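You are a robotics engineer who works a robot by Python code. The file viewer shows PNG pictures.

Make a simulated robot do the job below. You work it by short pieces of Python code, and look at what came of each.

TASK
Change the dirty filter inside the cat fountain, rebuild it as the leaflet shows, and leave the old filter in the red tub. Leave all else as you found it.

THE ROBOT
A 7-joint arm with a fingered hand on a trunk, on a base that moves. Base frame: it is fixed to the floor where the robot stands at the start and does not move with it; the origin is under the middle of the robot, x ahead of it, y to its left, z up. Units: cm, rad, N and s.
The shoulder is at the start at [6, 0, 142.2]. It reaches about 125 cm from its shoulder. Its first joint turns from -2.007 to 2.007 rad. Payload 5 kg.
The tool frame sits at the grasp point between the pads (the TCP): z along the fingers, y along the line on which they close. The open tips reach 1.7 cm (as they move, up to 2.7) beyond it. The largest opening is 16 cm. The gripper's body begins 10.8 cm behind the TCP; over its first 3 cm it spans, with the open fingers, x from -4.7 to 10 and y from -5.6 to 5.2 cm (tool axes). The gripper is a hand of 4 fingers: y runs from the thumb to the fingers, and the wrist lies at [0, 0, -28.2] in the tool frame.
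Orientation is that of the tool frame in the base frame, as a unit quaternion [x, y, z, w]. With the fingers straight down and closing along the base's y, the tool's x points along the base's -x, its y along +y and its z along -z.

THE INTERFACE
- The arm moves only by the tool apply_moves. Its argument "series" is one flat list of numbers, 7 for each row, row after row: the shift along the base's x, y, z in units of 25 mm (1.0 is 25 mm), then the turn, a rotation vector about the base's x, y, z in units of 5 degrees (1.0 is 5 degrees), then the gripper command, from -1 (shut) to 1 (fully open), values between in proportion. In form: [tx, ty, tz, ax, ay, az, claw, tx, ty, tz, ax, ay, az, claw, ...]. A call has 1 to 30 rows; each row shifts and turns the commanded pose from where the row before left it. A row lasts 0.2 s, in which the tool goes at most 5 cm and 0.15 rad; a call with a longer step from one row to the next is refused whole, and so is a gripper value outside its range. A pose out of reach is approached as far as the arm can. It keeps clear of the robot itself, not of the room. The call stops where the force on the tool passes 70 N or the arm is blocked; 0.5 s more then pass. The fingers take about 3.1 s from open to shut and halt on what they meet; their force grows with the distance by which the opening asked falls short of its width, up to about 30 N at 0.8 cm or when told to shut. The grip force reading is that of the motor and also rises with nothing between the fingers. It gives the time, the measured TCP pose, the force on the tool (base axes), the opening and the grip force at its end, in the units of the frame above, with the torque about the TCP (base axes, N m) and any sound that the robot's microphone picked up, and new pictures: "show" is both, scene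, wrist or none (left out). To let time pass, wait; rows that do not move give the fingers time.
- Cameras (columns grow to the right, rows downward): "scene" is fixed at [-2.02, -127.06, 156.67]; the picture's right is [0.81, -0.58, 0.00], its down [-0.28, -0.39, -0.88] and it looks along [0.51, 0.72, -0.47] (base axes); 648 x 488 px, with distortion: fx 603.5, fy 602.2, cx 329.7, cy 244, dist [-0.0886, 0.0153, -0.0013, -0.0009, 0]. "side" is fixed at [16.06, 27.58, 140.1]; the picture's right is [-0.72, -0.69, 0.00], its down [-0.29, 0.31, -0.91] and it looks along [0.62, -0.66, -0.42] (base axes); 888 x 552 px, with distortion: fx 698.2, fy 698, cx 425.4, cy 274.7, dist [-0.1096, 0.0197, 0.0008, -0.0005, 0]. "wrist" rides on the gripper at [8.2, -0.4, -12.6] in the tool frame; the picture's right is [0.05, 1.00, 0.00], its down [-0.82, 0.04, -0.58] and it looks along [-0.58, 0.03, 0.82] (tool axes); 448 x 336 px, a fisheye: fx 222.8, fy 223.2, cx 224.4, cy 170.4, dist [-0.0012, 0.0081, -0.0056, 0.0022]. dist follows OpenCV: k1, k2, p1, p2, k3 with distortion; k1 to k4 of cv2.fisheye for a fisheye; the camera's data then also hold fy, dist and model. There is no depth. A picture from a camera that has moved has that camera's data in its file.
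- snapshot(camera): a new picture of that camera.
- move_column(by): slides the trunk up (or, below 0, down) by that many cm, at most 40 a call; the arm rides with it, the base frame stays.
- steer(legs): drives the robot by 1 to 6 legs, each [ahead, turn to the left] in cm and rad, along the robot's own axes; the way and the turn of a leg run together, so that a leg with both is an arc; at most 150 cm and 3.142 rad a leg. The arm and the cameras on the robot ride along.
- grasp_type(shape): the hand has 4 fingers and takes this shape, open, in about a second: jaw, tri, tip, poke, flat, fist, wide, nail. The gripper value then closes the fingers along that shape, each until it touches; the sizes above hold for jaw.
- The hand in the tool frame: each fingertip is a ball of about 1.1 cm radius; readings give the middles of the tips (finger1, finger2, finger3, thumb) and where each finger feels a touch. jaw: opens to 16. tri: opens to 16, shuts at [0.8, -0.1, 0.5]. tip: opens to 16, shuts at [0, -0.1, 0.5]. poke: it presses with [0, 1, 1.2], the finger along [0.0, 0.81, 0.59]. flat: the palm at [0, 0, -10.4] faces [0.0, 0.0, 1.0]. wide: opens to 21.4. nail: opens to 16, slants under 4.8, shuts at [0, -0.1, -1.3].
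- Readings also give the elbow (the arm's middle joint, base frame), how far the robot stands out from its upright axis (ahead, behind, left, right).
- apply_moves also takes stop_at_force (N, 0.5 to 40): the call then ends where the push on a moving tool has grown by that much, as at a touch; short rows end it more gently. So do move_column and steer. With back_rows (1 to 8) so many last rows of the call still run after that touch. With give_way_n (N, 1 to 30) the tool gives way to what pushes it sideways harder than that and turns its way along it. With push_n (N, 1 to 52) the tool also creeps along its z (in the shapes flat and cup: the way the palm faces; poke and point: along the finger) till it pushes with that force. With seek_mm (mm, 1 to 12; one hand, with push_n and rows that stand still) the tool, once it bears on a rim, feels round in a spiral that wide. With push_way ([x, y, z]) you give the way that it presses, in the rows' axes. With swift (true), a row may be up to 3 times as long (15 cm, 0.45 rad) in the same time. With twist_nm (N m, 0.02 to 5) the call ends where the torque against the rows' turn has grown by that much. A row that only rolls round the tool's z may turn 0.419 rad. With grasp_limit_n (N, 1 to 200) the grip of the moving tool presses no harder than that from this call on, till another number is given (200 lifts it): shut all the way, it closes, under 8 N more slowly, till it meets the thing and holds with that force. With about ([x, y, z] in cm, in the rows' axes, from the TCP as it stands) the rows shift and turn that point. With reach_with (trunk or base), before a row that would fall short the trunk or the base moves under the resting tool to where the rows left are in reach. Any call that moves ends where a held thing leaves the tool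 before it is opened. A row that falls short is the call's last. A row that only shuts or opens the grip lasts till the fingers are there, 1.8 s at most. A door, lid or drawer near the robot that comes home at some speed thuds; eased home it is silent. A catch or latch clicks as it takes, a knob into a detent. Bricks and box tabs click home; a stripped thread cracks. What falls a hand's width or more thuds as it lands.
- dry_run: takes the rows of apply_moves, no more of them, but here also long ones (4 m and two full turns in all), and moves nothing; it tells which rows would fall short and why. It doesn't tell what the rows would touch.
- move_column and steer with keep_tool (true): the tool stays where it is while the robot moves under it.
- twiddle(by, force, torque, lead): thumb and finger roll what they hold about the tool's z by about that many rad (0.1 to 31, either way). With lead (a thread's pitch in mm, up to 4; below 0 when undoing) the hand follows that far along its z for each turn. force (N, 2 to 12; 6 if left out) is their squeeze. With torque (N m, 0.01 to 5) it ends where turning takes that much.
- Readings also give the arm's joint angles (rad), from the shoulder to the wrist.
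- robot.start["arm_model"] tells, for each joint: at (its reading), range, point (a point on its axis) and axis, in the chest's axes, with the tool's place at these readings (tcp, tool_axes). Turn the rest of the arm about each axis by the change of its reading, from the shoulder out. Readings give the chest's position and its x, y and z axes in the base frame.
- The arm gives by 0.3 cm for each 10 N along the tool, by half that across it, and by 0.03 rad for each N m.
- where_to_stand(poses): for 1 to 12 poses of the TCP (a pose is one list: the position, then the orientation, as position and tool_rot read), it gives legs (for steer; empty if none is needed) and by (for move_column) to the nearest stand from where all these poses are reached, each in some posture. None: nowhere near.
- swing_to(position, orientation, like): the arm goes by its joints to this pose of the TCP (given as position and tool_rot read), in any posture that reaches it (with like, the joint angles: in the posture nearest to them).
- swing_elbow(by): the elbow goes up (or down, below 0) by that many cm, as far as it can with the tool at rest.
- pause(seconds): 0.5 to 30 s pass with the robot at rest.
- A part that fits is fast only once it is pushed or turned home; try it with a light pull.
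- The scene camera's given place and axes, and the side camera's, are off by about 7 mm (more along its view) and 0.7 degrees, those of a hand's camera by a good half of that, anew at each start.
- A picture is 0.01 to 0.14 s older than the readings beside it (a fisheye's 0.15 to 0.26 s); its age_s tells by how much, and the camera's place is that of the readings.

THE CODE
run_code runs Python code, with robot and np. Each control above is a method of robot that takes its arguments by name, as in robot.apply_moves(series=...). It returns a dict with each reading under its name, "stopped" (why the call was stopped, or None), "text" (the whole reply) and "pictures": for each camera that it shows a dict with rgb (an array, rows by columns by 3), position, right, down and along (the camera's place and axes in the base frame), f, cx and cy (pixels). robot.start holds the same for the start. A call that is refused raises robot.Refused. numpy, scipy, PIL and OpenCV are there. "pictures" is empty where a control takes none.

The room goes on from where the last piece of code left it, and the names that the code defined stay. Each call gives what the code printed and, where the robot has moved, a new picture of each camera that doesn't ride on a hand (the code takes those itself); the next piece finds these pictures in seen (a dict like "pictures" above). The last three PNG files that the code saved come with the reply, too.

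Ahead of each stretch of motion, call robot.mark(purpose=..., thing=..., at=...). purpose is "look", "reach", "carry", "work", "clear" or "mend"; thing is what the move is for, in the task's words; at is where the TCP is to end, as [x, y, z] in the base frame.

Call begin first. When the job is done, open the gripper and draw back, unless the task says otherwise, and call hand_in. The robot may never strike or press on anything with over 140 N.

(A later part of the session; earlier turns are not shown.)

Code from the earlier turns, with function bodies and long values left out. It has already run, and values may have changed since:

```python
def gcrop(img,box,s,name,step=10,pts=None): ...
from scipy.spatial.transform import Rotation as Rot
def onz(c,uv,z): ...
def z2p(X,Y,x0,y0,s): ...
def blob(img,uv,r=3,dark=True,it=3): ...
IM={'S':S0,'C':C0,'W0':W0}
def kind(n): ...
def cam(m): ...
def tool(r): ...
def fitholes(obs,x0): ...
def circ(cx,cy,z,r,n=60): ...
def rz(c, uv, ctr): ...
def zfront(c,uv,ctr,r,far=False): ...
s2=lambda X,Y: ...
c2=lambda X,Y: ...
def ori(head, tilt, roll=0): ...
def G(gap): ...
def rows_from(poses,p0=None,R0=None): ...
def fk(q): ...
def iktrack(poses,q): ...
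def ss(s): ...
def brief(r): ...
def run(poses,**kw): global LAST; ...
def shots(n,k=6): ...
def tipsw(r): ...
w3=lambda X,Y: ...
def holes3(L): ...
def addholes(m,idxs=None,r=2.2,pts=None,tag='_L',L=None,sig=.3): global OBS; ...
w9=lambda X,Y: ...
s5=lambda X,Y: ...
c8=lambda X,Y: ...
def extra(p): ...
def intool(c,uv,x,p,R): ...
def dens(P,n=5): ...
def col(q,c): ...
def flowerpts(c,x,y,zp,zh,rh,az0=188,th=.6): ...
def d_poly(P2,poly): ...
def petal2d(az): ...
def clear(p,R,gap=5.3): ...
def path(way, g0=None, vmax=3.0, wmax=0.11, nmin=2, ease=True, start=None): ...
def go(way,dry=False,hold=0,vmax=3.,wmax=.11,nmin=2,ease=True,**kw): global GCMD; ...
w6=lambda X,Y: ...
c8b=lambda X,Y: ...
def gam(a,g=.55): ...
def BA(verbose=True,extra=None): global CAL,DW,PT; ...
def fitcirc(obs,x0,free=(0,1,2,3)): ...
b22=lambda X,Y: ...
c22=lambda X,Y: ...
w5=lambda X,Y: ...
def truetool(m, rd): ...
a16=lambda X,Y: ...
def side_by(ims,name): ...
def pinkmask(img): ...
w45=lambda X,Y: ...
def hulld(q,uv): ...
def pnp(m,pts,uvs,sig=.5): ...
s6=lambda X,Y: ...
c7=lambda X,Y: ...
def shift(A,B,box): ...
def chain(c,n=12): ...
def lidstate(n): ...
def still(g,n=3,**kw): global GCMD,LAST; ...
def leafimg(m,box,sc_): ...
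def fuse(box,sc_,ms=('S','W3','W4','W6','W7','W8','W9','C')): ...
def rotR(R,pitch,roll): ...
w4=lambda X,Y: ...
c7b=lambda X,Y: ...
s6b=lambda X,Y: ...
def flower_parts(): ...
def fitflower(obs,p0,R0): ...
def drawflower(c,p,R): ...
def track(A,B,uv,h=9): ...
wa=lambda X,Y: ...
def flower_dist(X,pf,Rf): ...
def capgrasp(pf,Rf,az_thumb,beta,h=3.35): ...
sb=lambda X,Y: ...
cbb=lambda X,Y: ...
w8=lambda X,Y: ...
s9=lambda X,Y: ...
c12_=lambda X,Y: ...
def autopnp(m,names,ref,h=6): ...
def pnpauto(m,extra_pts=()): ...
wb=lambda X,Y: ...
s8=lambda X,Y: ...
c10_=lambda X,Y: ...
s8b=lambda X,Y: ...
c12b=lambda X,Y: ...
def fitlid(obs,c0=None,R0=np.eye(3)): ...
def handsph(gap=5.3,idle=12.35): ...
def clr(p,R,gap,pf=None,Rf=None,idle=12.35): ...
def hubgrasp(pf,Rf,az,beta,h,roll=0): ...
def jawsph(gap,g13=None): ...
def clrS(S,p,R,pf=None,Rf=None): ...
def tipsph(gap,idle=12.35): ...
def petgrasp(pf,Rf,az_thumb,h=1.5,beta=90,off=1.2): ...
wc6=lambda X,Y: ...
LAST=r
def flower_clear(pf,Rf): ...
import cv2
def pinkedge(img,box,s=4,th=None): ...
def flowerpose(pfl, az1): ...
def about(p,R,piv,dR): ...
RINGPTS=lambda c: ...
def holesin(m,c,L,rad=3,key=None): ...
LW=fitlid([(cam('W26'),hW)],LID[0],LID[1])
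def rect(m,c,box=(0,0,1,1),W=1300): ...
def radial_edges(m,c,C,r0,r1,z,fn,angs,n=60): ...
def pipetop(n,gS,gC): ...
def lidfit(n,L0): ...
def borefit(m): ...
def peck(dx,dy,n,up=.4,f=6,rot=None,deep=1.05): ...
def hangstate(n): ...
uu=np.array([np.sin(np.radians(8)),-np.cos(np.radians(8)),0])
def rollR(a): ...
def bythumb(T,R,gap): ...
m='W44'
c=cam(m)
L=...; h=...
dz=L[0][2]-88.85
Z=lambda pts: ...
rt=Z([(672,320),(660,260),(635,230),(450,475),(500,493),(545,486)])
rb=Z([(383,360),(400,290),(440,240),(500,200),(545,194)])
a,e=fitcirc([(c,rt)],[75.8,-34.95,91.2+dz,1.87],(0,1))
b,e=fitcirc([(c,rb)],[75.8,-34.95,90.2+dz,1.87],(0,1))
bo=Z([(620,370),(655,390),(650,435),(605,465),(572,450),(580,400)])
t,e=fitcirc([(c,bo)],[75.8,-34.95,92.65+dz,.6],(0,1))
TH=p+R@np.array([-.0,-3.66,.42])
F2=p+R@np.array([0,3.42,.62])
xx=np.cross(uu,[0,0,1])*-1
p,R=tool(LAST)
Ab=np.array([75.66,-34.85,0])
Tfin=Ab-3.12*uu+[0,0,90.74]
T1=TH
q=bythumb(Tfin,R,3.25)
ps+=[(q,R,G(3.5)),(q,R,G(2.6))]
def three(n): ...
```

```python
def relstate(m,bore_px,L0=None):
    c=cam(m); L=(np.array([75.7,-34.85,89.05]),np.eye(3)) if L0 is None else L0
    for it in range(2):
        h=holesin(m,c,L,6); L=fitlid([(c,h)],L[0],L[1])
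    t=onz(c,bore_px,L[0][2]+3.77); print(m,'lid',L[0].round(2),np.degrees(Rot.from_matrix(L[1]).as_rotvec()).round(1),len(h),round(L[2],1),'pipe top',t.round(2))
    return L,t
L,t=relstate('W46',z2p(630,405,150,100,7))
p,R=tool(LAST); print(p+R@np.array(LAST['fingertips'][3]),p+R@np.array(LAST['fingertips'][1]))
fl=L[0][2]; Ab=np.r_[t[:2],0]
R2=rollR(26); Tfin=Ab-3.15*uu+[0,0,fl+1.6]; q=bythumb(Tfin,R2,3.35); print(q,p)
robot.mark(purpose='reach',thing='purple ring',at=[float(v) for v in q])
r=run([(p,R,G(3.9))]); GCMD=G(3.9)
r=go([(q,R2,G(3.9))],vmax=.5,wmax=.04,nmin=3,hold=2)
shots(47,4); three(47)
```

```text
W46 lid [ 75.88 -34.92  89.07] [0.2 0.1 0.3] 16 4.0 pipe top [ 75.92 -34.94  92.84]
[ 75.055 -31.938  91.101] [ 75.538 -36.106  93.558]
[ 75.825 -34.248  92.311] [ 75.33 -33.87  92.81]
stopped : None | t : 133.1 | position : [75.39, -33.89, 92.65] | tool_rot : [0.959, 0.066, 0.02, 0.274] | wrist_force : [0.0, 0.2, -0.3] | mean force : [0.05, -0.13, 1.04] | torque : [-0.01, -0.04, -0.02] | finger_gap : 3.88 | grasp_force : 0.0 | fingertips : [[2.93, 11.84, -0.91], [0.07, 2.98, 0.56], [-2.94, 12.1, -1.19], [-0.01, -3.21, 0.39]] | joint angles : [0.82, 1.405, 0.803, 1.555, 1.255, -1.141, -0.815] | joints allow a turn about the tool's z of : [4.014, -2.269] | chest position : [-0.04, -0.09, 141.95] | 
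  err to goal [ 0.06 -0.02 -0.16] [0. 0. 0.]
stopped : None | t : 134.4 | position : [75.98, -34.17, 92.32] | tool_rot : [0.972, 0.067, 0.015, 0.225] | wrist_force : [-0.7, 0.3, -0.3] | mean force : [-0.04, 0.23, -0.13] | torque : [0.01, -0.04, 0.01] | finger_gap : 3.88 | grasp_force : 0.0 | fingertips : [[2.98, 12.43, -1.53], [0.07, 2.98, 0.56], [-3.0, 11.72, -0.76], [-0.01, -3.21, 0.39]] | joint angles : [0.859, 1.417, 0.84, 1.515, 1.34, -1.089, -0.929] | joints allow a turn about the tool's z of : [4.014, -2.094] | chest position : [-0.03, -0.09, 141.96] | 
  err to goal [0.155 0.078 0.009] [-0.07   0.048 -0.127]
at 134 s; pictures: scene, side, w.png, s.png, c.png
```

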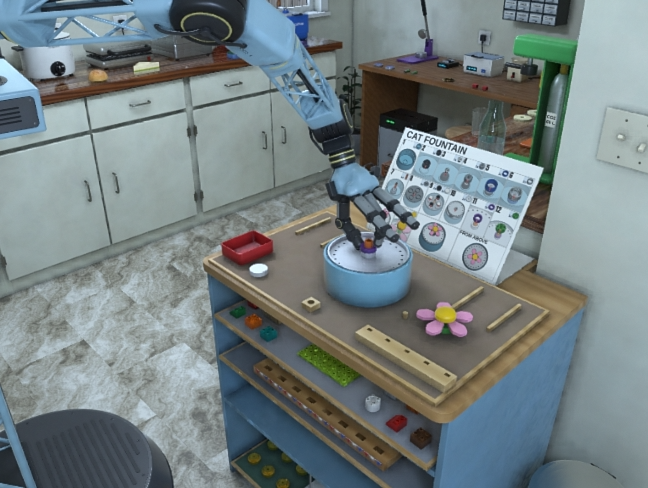

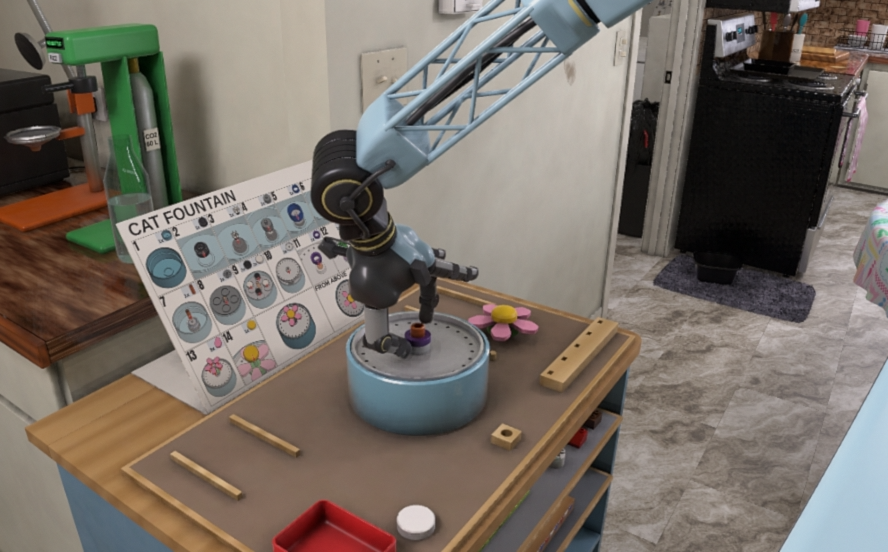

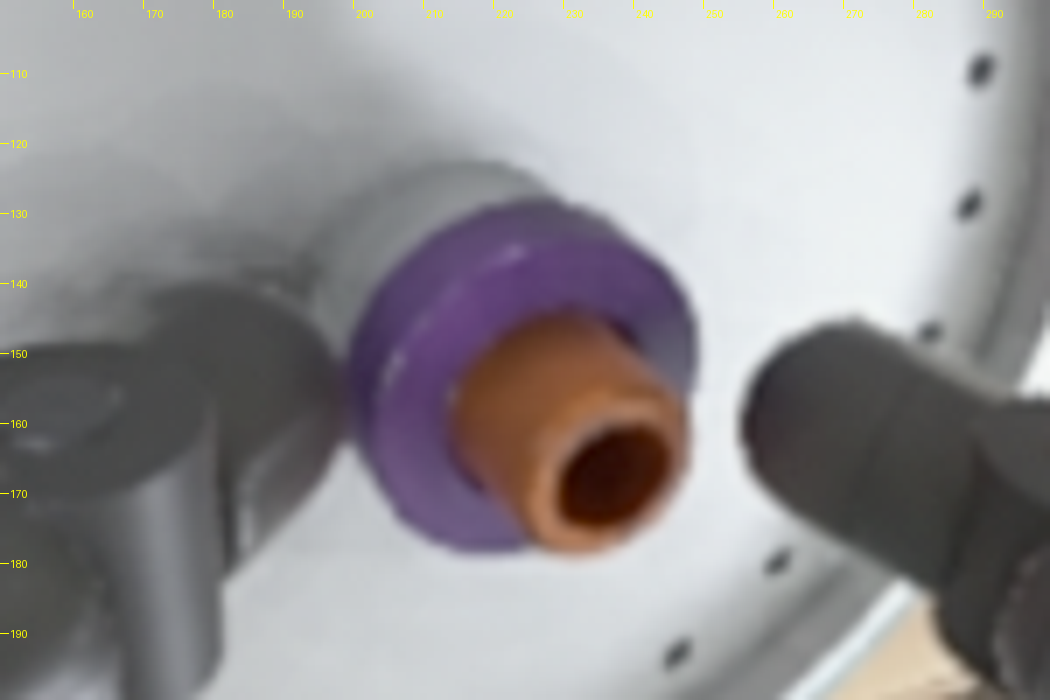

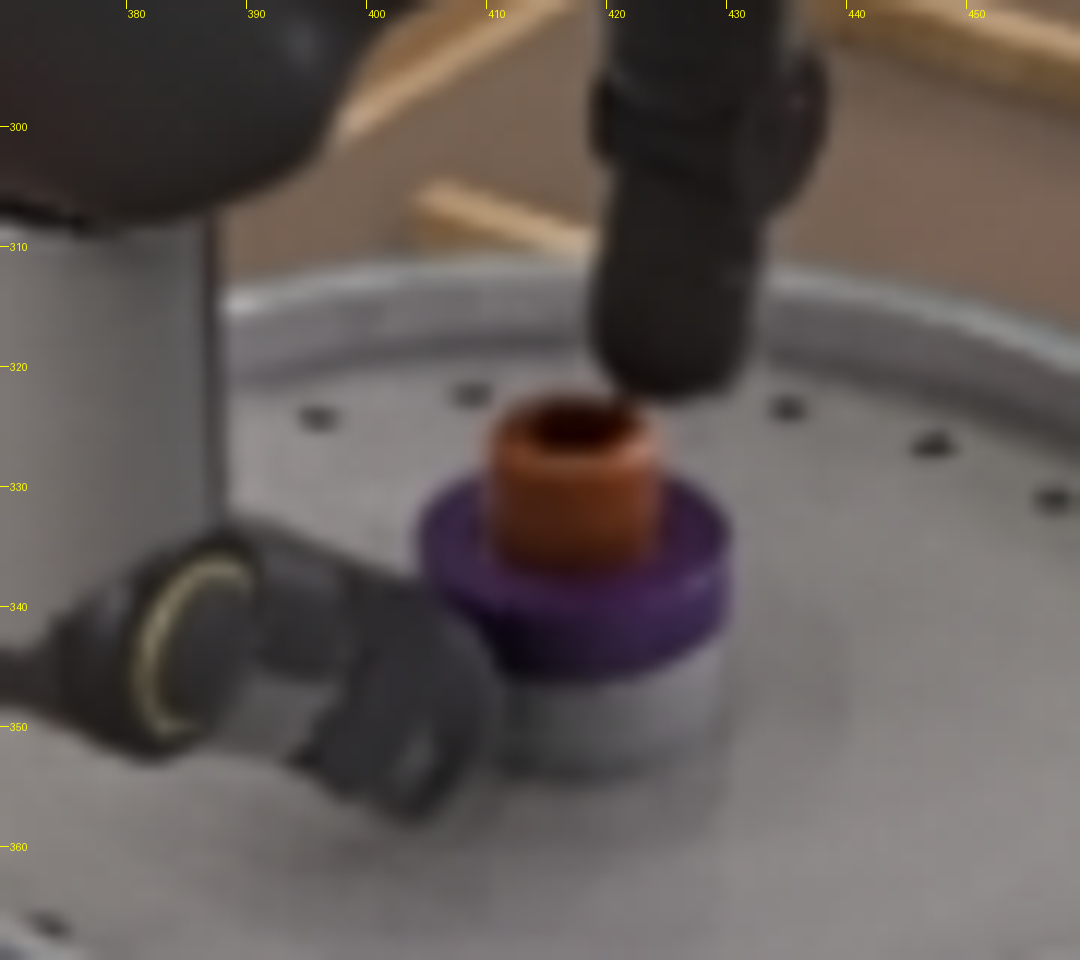

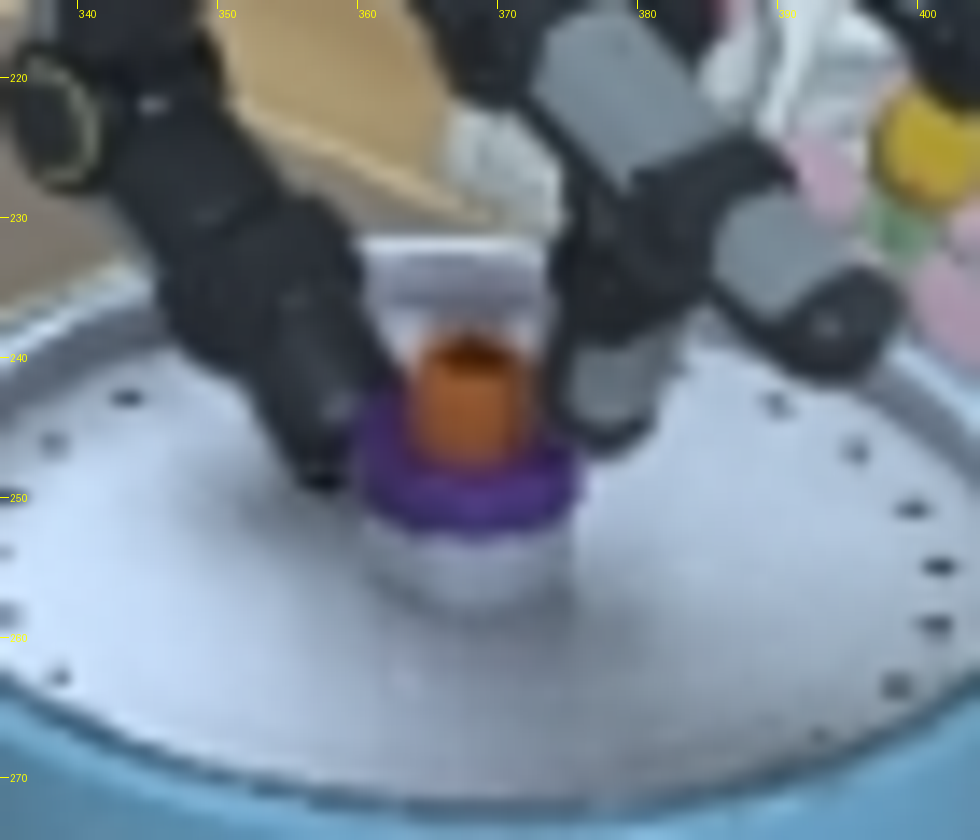

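```python
L,t=relstate('W47',z2p(615,475,150,100,7))
p,R=tool(LAST); TH=p+R@np.array([0,-3.2,.4]); F2=p+R@np.array([0,2.98,.58])
for nme,X in(('thumb',TH),('f2',F2)): print(nme,((X-t)@uu).round(2),((X-t)@xx).round(2),(X[2]-t[2]).round(2),'over floor',(X[2]-L[0][2]).round(2))
```

```text
W47 lid [ 75.65 -34.95  89.08] [0.5 0.4 0.1] 17 1.2 pipe top [ 75.68 -34.99  92.85]
thumb -3.47 0.42 -2.3 over floor 1.47
f2 2.16 0.41 0.25 over floor 4.02
at 134 s; pictures: none, as the robot has not moved
```

```python
p,R=tool(LAST)
r=run([(p-.34*xx+.08*uu,R,GCMD)]*3)
shots(48,4)
def borepx(m,g):
    return blob(IM[m]['rgb'],np.array(g),6)
def tipsrel(n,g):
    L,t=relstate('W%d'%n,g); p,R=tool(LAST); T=np.array(LAST['fingertips'])
    for nme,X in(('thumb',p+R@(T[3]*[0,1,1])),('f2',p+R@(T[1]*[0,1,1]))): print(nme,((X-t)@uu).round(2),((X-t)@xx).round(2),(X[2]-t[2]).round(2),'over floor',(X[2]-L[0][2]).round(2))
def darkc(m,box):
    x0,y0,x1,y1=box; s=6
    a=cv2.resize(IM[m]['rgb'][y0:y1,x0:x1].astype(float),None,fx=s,fy=s,interpolation=cv2.INTER_CUBIC); r_,g,b=a[...,0],a[...,1],a[...,2]
    dark=((r_<70)&(r_>b+8)&(g<32)).astype(np.uint8)
    n,l,st,ce=cv2.connectedComponentsWithStats(cv2.morphologyEx(dark,cv2.MORPH_OPEN,np.ones((15,15),np.uint8))); k=1+st[1:,4].argmax()
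    return z2p(ce[k][0]+.5,ce[k][1]+.5,x0,y0,s)
g=darkc('W48',(222,145,252,182)); print(g,darkc('W47',(222,145,252,182)),z2p(615,475,150,100,7)); tipsrel(48,g)
gcrop(gam(IM['W48']['rgb'],.7),(150,100,300,200),7,'w.png')
```

```text
stopped : None | t : 135.1 | position : [75.58, -34.19, 92.3] | tool_rot : [0.972, 0.067, 0.015, 0.225] | wrist_force : [0.0, -0.3, -0.1] | mean force : [-0.24, 0.02, -0.01] | torque : [0.02, 0.02, 0.0] | finger_gap : 3.88 | grasp_force : 0.1 | fingertips : [[2.98, 12.43, -1.53], [0.07, 2.98, 0.56], [-2.98, 12.46, -1.5], [-0.01, -3.21, 0.39]] | joint angles : [0.862, 1.415, 0.838, 1.524, 1.337, -1.087, -0.923] | joints allow a turn about the tool's z of : [4.014, -2.094] | chest position : [-0.03, -0.08, 141.95] | 
  err to goal [-0.074  0.107 -0.02 ] [0. 0. 0.]
[237.673 164.874] [237.131 167.633] [237.357 167.357]
W48 lid [ 75.75 -34.83  89.14] [-0.1 -0.1  0.5] 16 0.7 pipe top [ 75.76 -34.84  92.91]
thumb -3.38 -0.08 -2.37 over floor 1.4
f2 2.25 -0.09 0.2 over floor 3.97
at 135 s; pictures: scene, side, w.png
```

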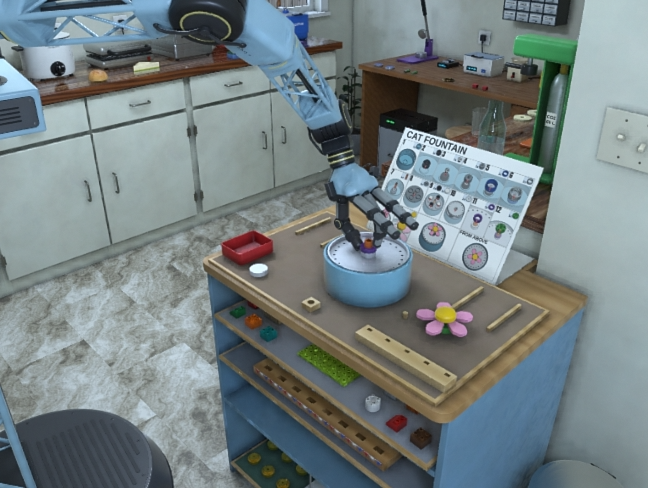

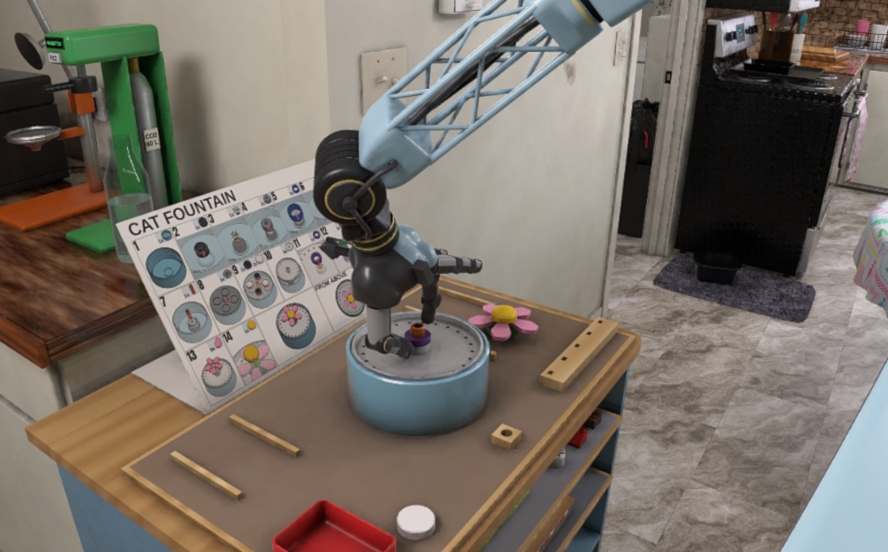

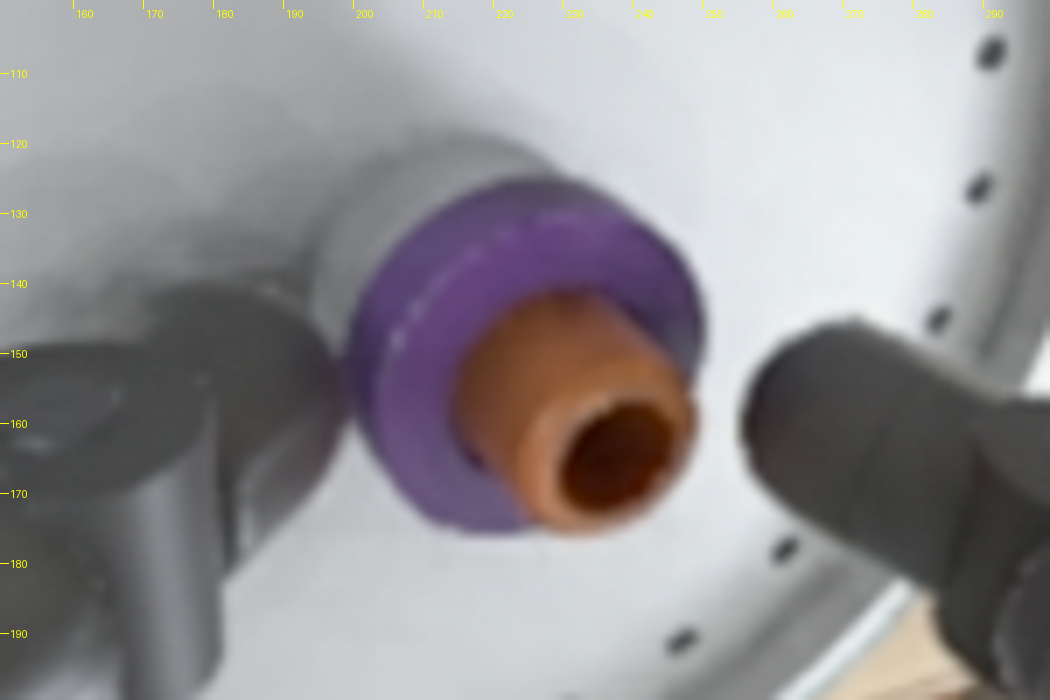

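```python
p,R=tool(LAST)
robot.mark(purpose='work',thing='purple ring',at=[float(v) for v in p])
r=still(G(2.4),1,grasp_limit_n=20)
shots(49,4); three(49)
```

```text
stopped : None | t : 140.3 | position : [75.53, -34.22, 92.28] | tool_rot : [0.972, 0.067, 0.015, 0.223] | wrist_force : [-0.5, 3.0, -0.1] | mean force : [-0.11, 1.97, -0.54] | torque : [0.18, 0.02, 0.03] | finger_gap : 2.85 | grasp_force : 17.1 | fingertips : [[3.08, 9.47, 0.45], [-0.02, 2.31, 0.65], [-2.98, 9.37, 0.37], [0.0, -2.54, 0.44]] | touch : [None, [0.0, 1.64, 0.24], None, [0.0, -1.8, 0.77]] | joint angles : [0.866, 1.415, 0.84, 1.522, 1.342, -1.086, -0.929] | joints allow a turn about the tool's z of : [4.014, -2.094] | chest position : [-0.04, -0.07, 141.95] |
at 140 s; pictures: scene, side, w.png, s.png, c.png
```

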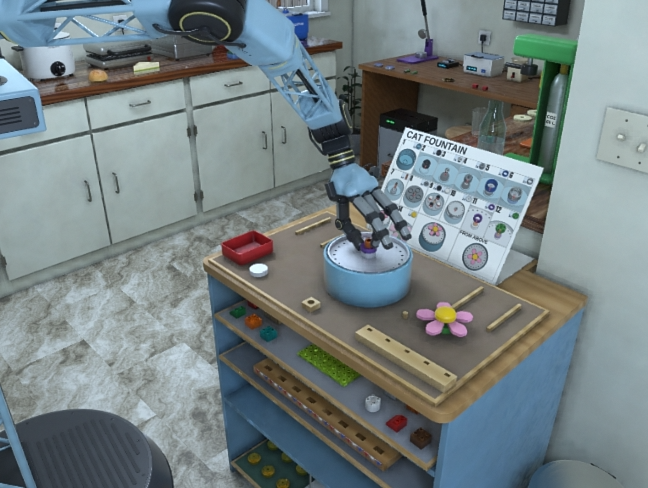

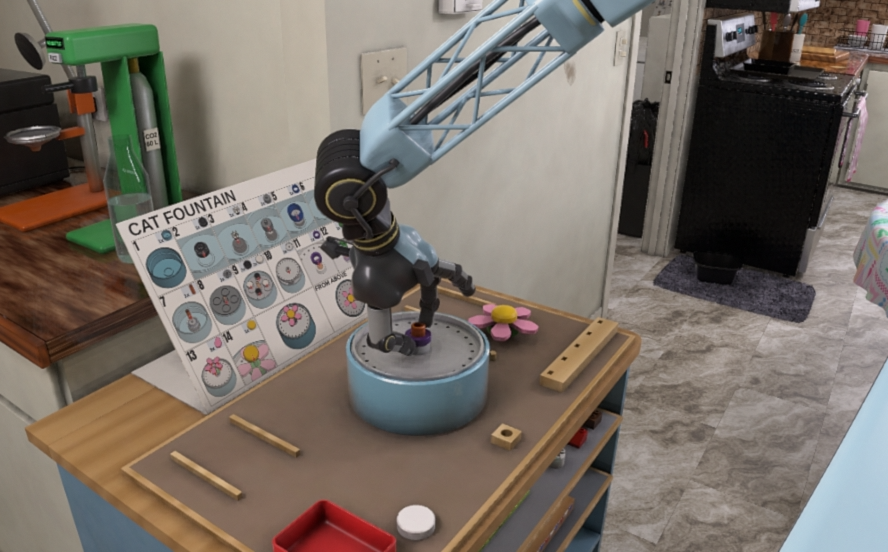

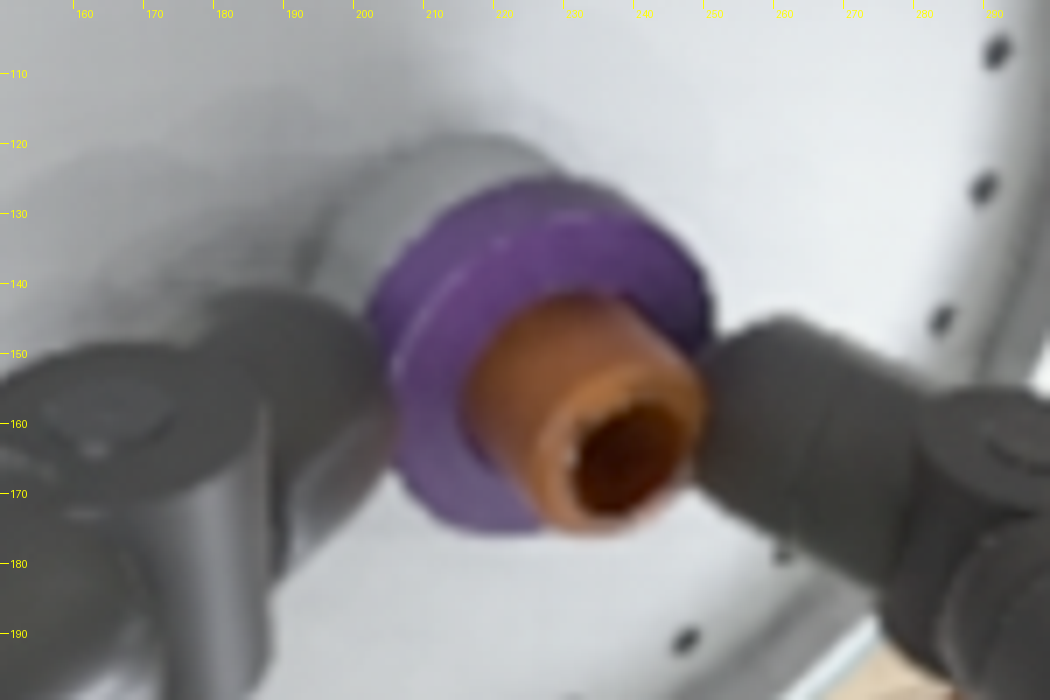

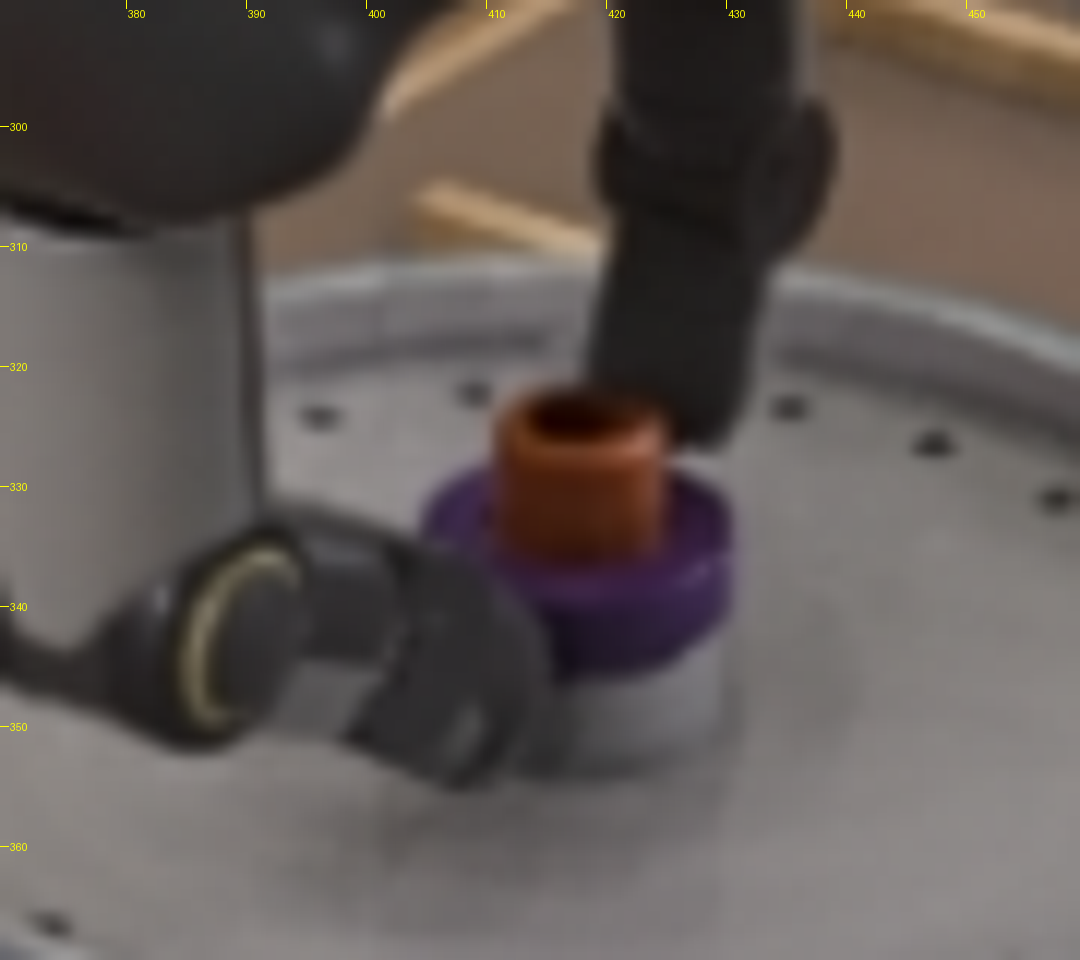

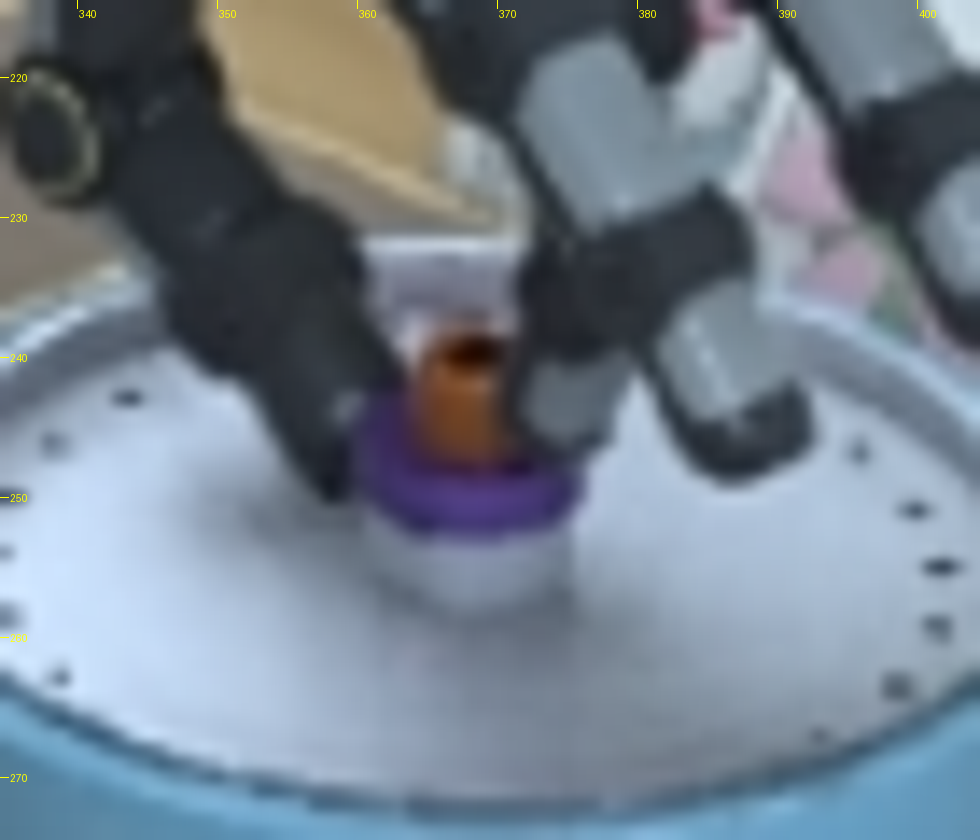

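```python
p,R=tool(LAST); piv=p+R@np.array([0,0,.5])
ps=[about(p,R,piv,Rot.from_rotvec(xx*np.radians(a)).as_matrix())+(GCMD,) for a in(1,2,3,4,4,4)]
r=run(ps)
shots(50,4); three(50)
```

```text
stopped : None | t : 141.7 | position : [75.65, -34.33, 92.24] | tool_rot : [0.979, 0.067, 0.014, 0.191] | wrist_force : [0.6, 0.9, -0.6] | mean force : [-0.12, 0.87, -0.05] | torque : [0.08, 0.02, 0.03] | finger_gap : 2.8 | grasp_force : 16.5 | fingertips : [[3.08, 9.47, 0.45], [-0.02, 2.23, 0.53], [-2.98, 9.37, 0.37], [0.0, -2.54, 0.44]] | touch : [None, [-0.03, 1.43, 0.23], None, [-0.07, -1.75, 0.81]] | joint angles : [0.892, 1.422, 0.864, 1.506, 1.395, -1.059, -0.995] | joints allow a turn about the tool's z of : [4.189, -1.92] | chest position : [-0.03, -0.07, 141.95] | 
  err to goal [ 0.116 -0.078 -0.054] [-0.223 -0.186 -0.03 ]
at 142 s; pictures: scene, side, w.png, s.png, c.png
```

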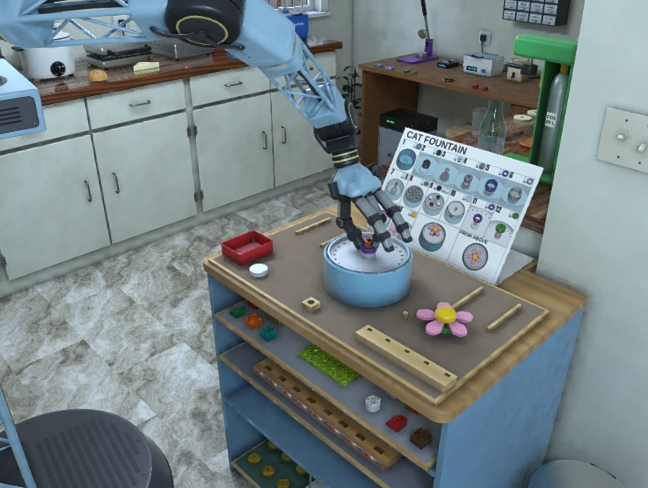

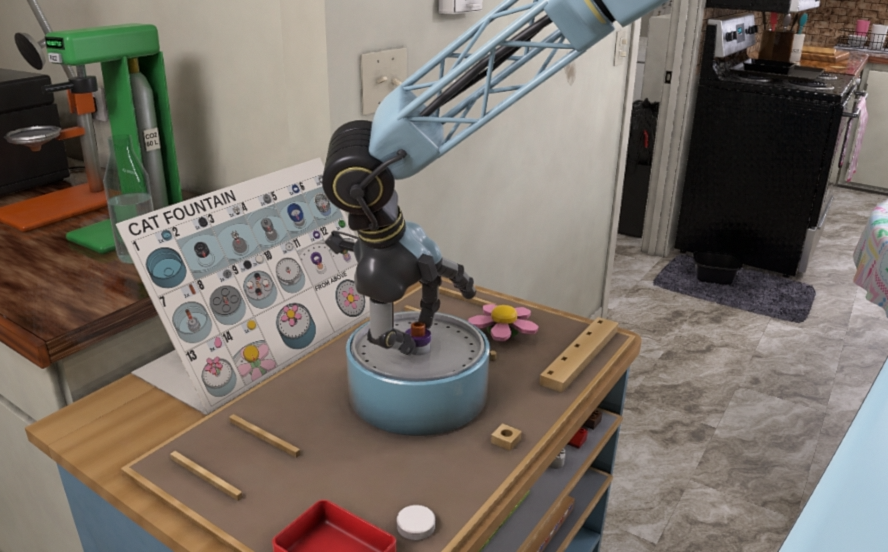

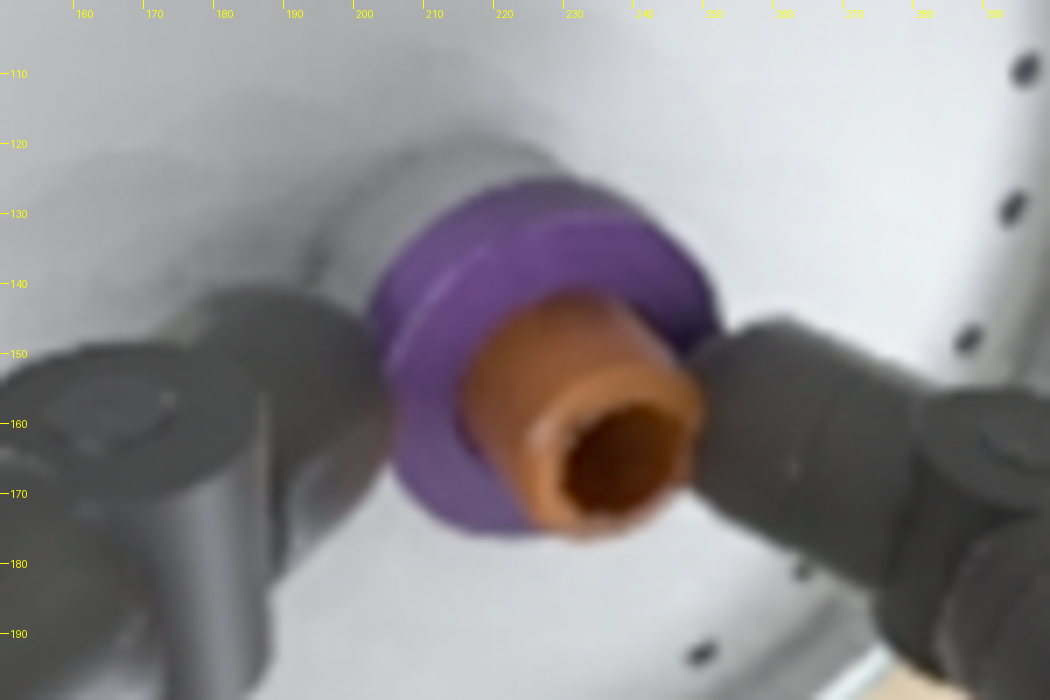

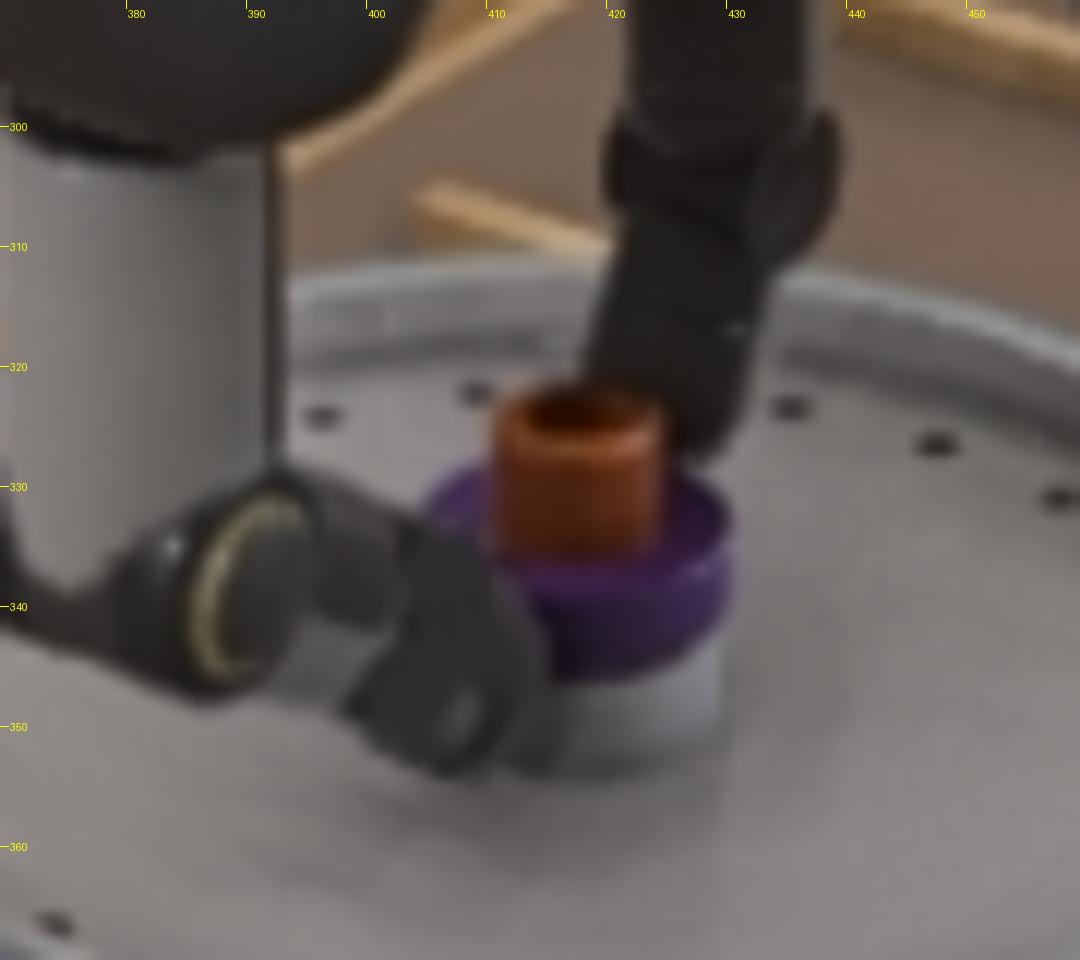

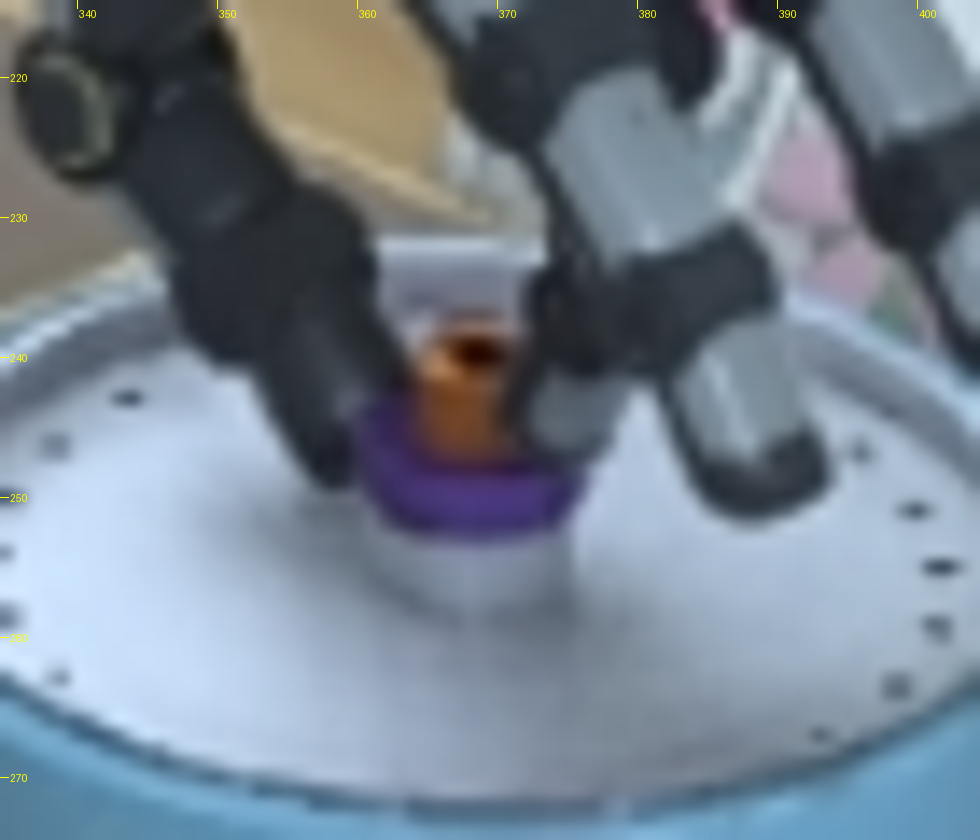

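```python
p,R=tool(LAST); piv=p+R@np.array([0,0,.5])
GCMD=G(1.8)
ps=[about(p,R,piv,Rot.from_rotvec(xx*np.radians(a)).as_matrix())+(GCMD,) for a in(0.3,.6,.9,1.2,1.5,1.5,1.5)]
r=run(ps,grasp_limit_n=30)
shots(51,4); three(51)
```

```text
stopped : None | t : 143.2 | position : [75.69, -34.41, 92.27] | tool_rot : [0.981, 0.068, 0.014, 0.179] | wrist_force : [-0.7, 1.4, 1.2] | mean force : [-0.05, 1.38, 0.27] | torque : [0.08, 0.02, -0.01] | finger_gap : 2.63 | grasp_force : 30.1 | fingertips : [[3.07, 9.49, 0.43], [0.06, 2.19, 0.61], [-2.98, 9.37, 0.37], [0.01, -2.42, 0.29]] | touch : [None, [0.21, 1.68, 0.96], None, [-0.04, -1.46, 0.74]] | joint angles : [0.902, 1.424, 0.874, 1.503, 1.417, -1.052, -1.023] | joints allow a turn about the tool's z of : [4.189, -1.92] | chest position : [-0.04, -0.08, 141.96] | heard : pop | 
  err to goal [ 0.038 -0.068  0.025] [-0.096 -0.093  0.115]
at 143 s; pictures: scene, side, w.png, s.png, c.png
```

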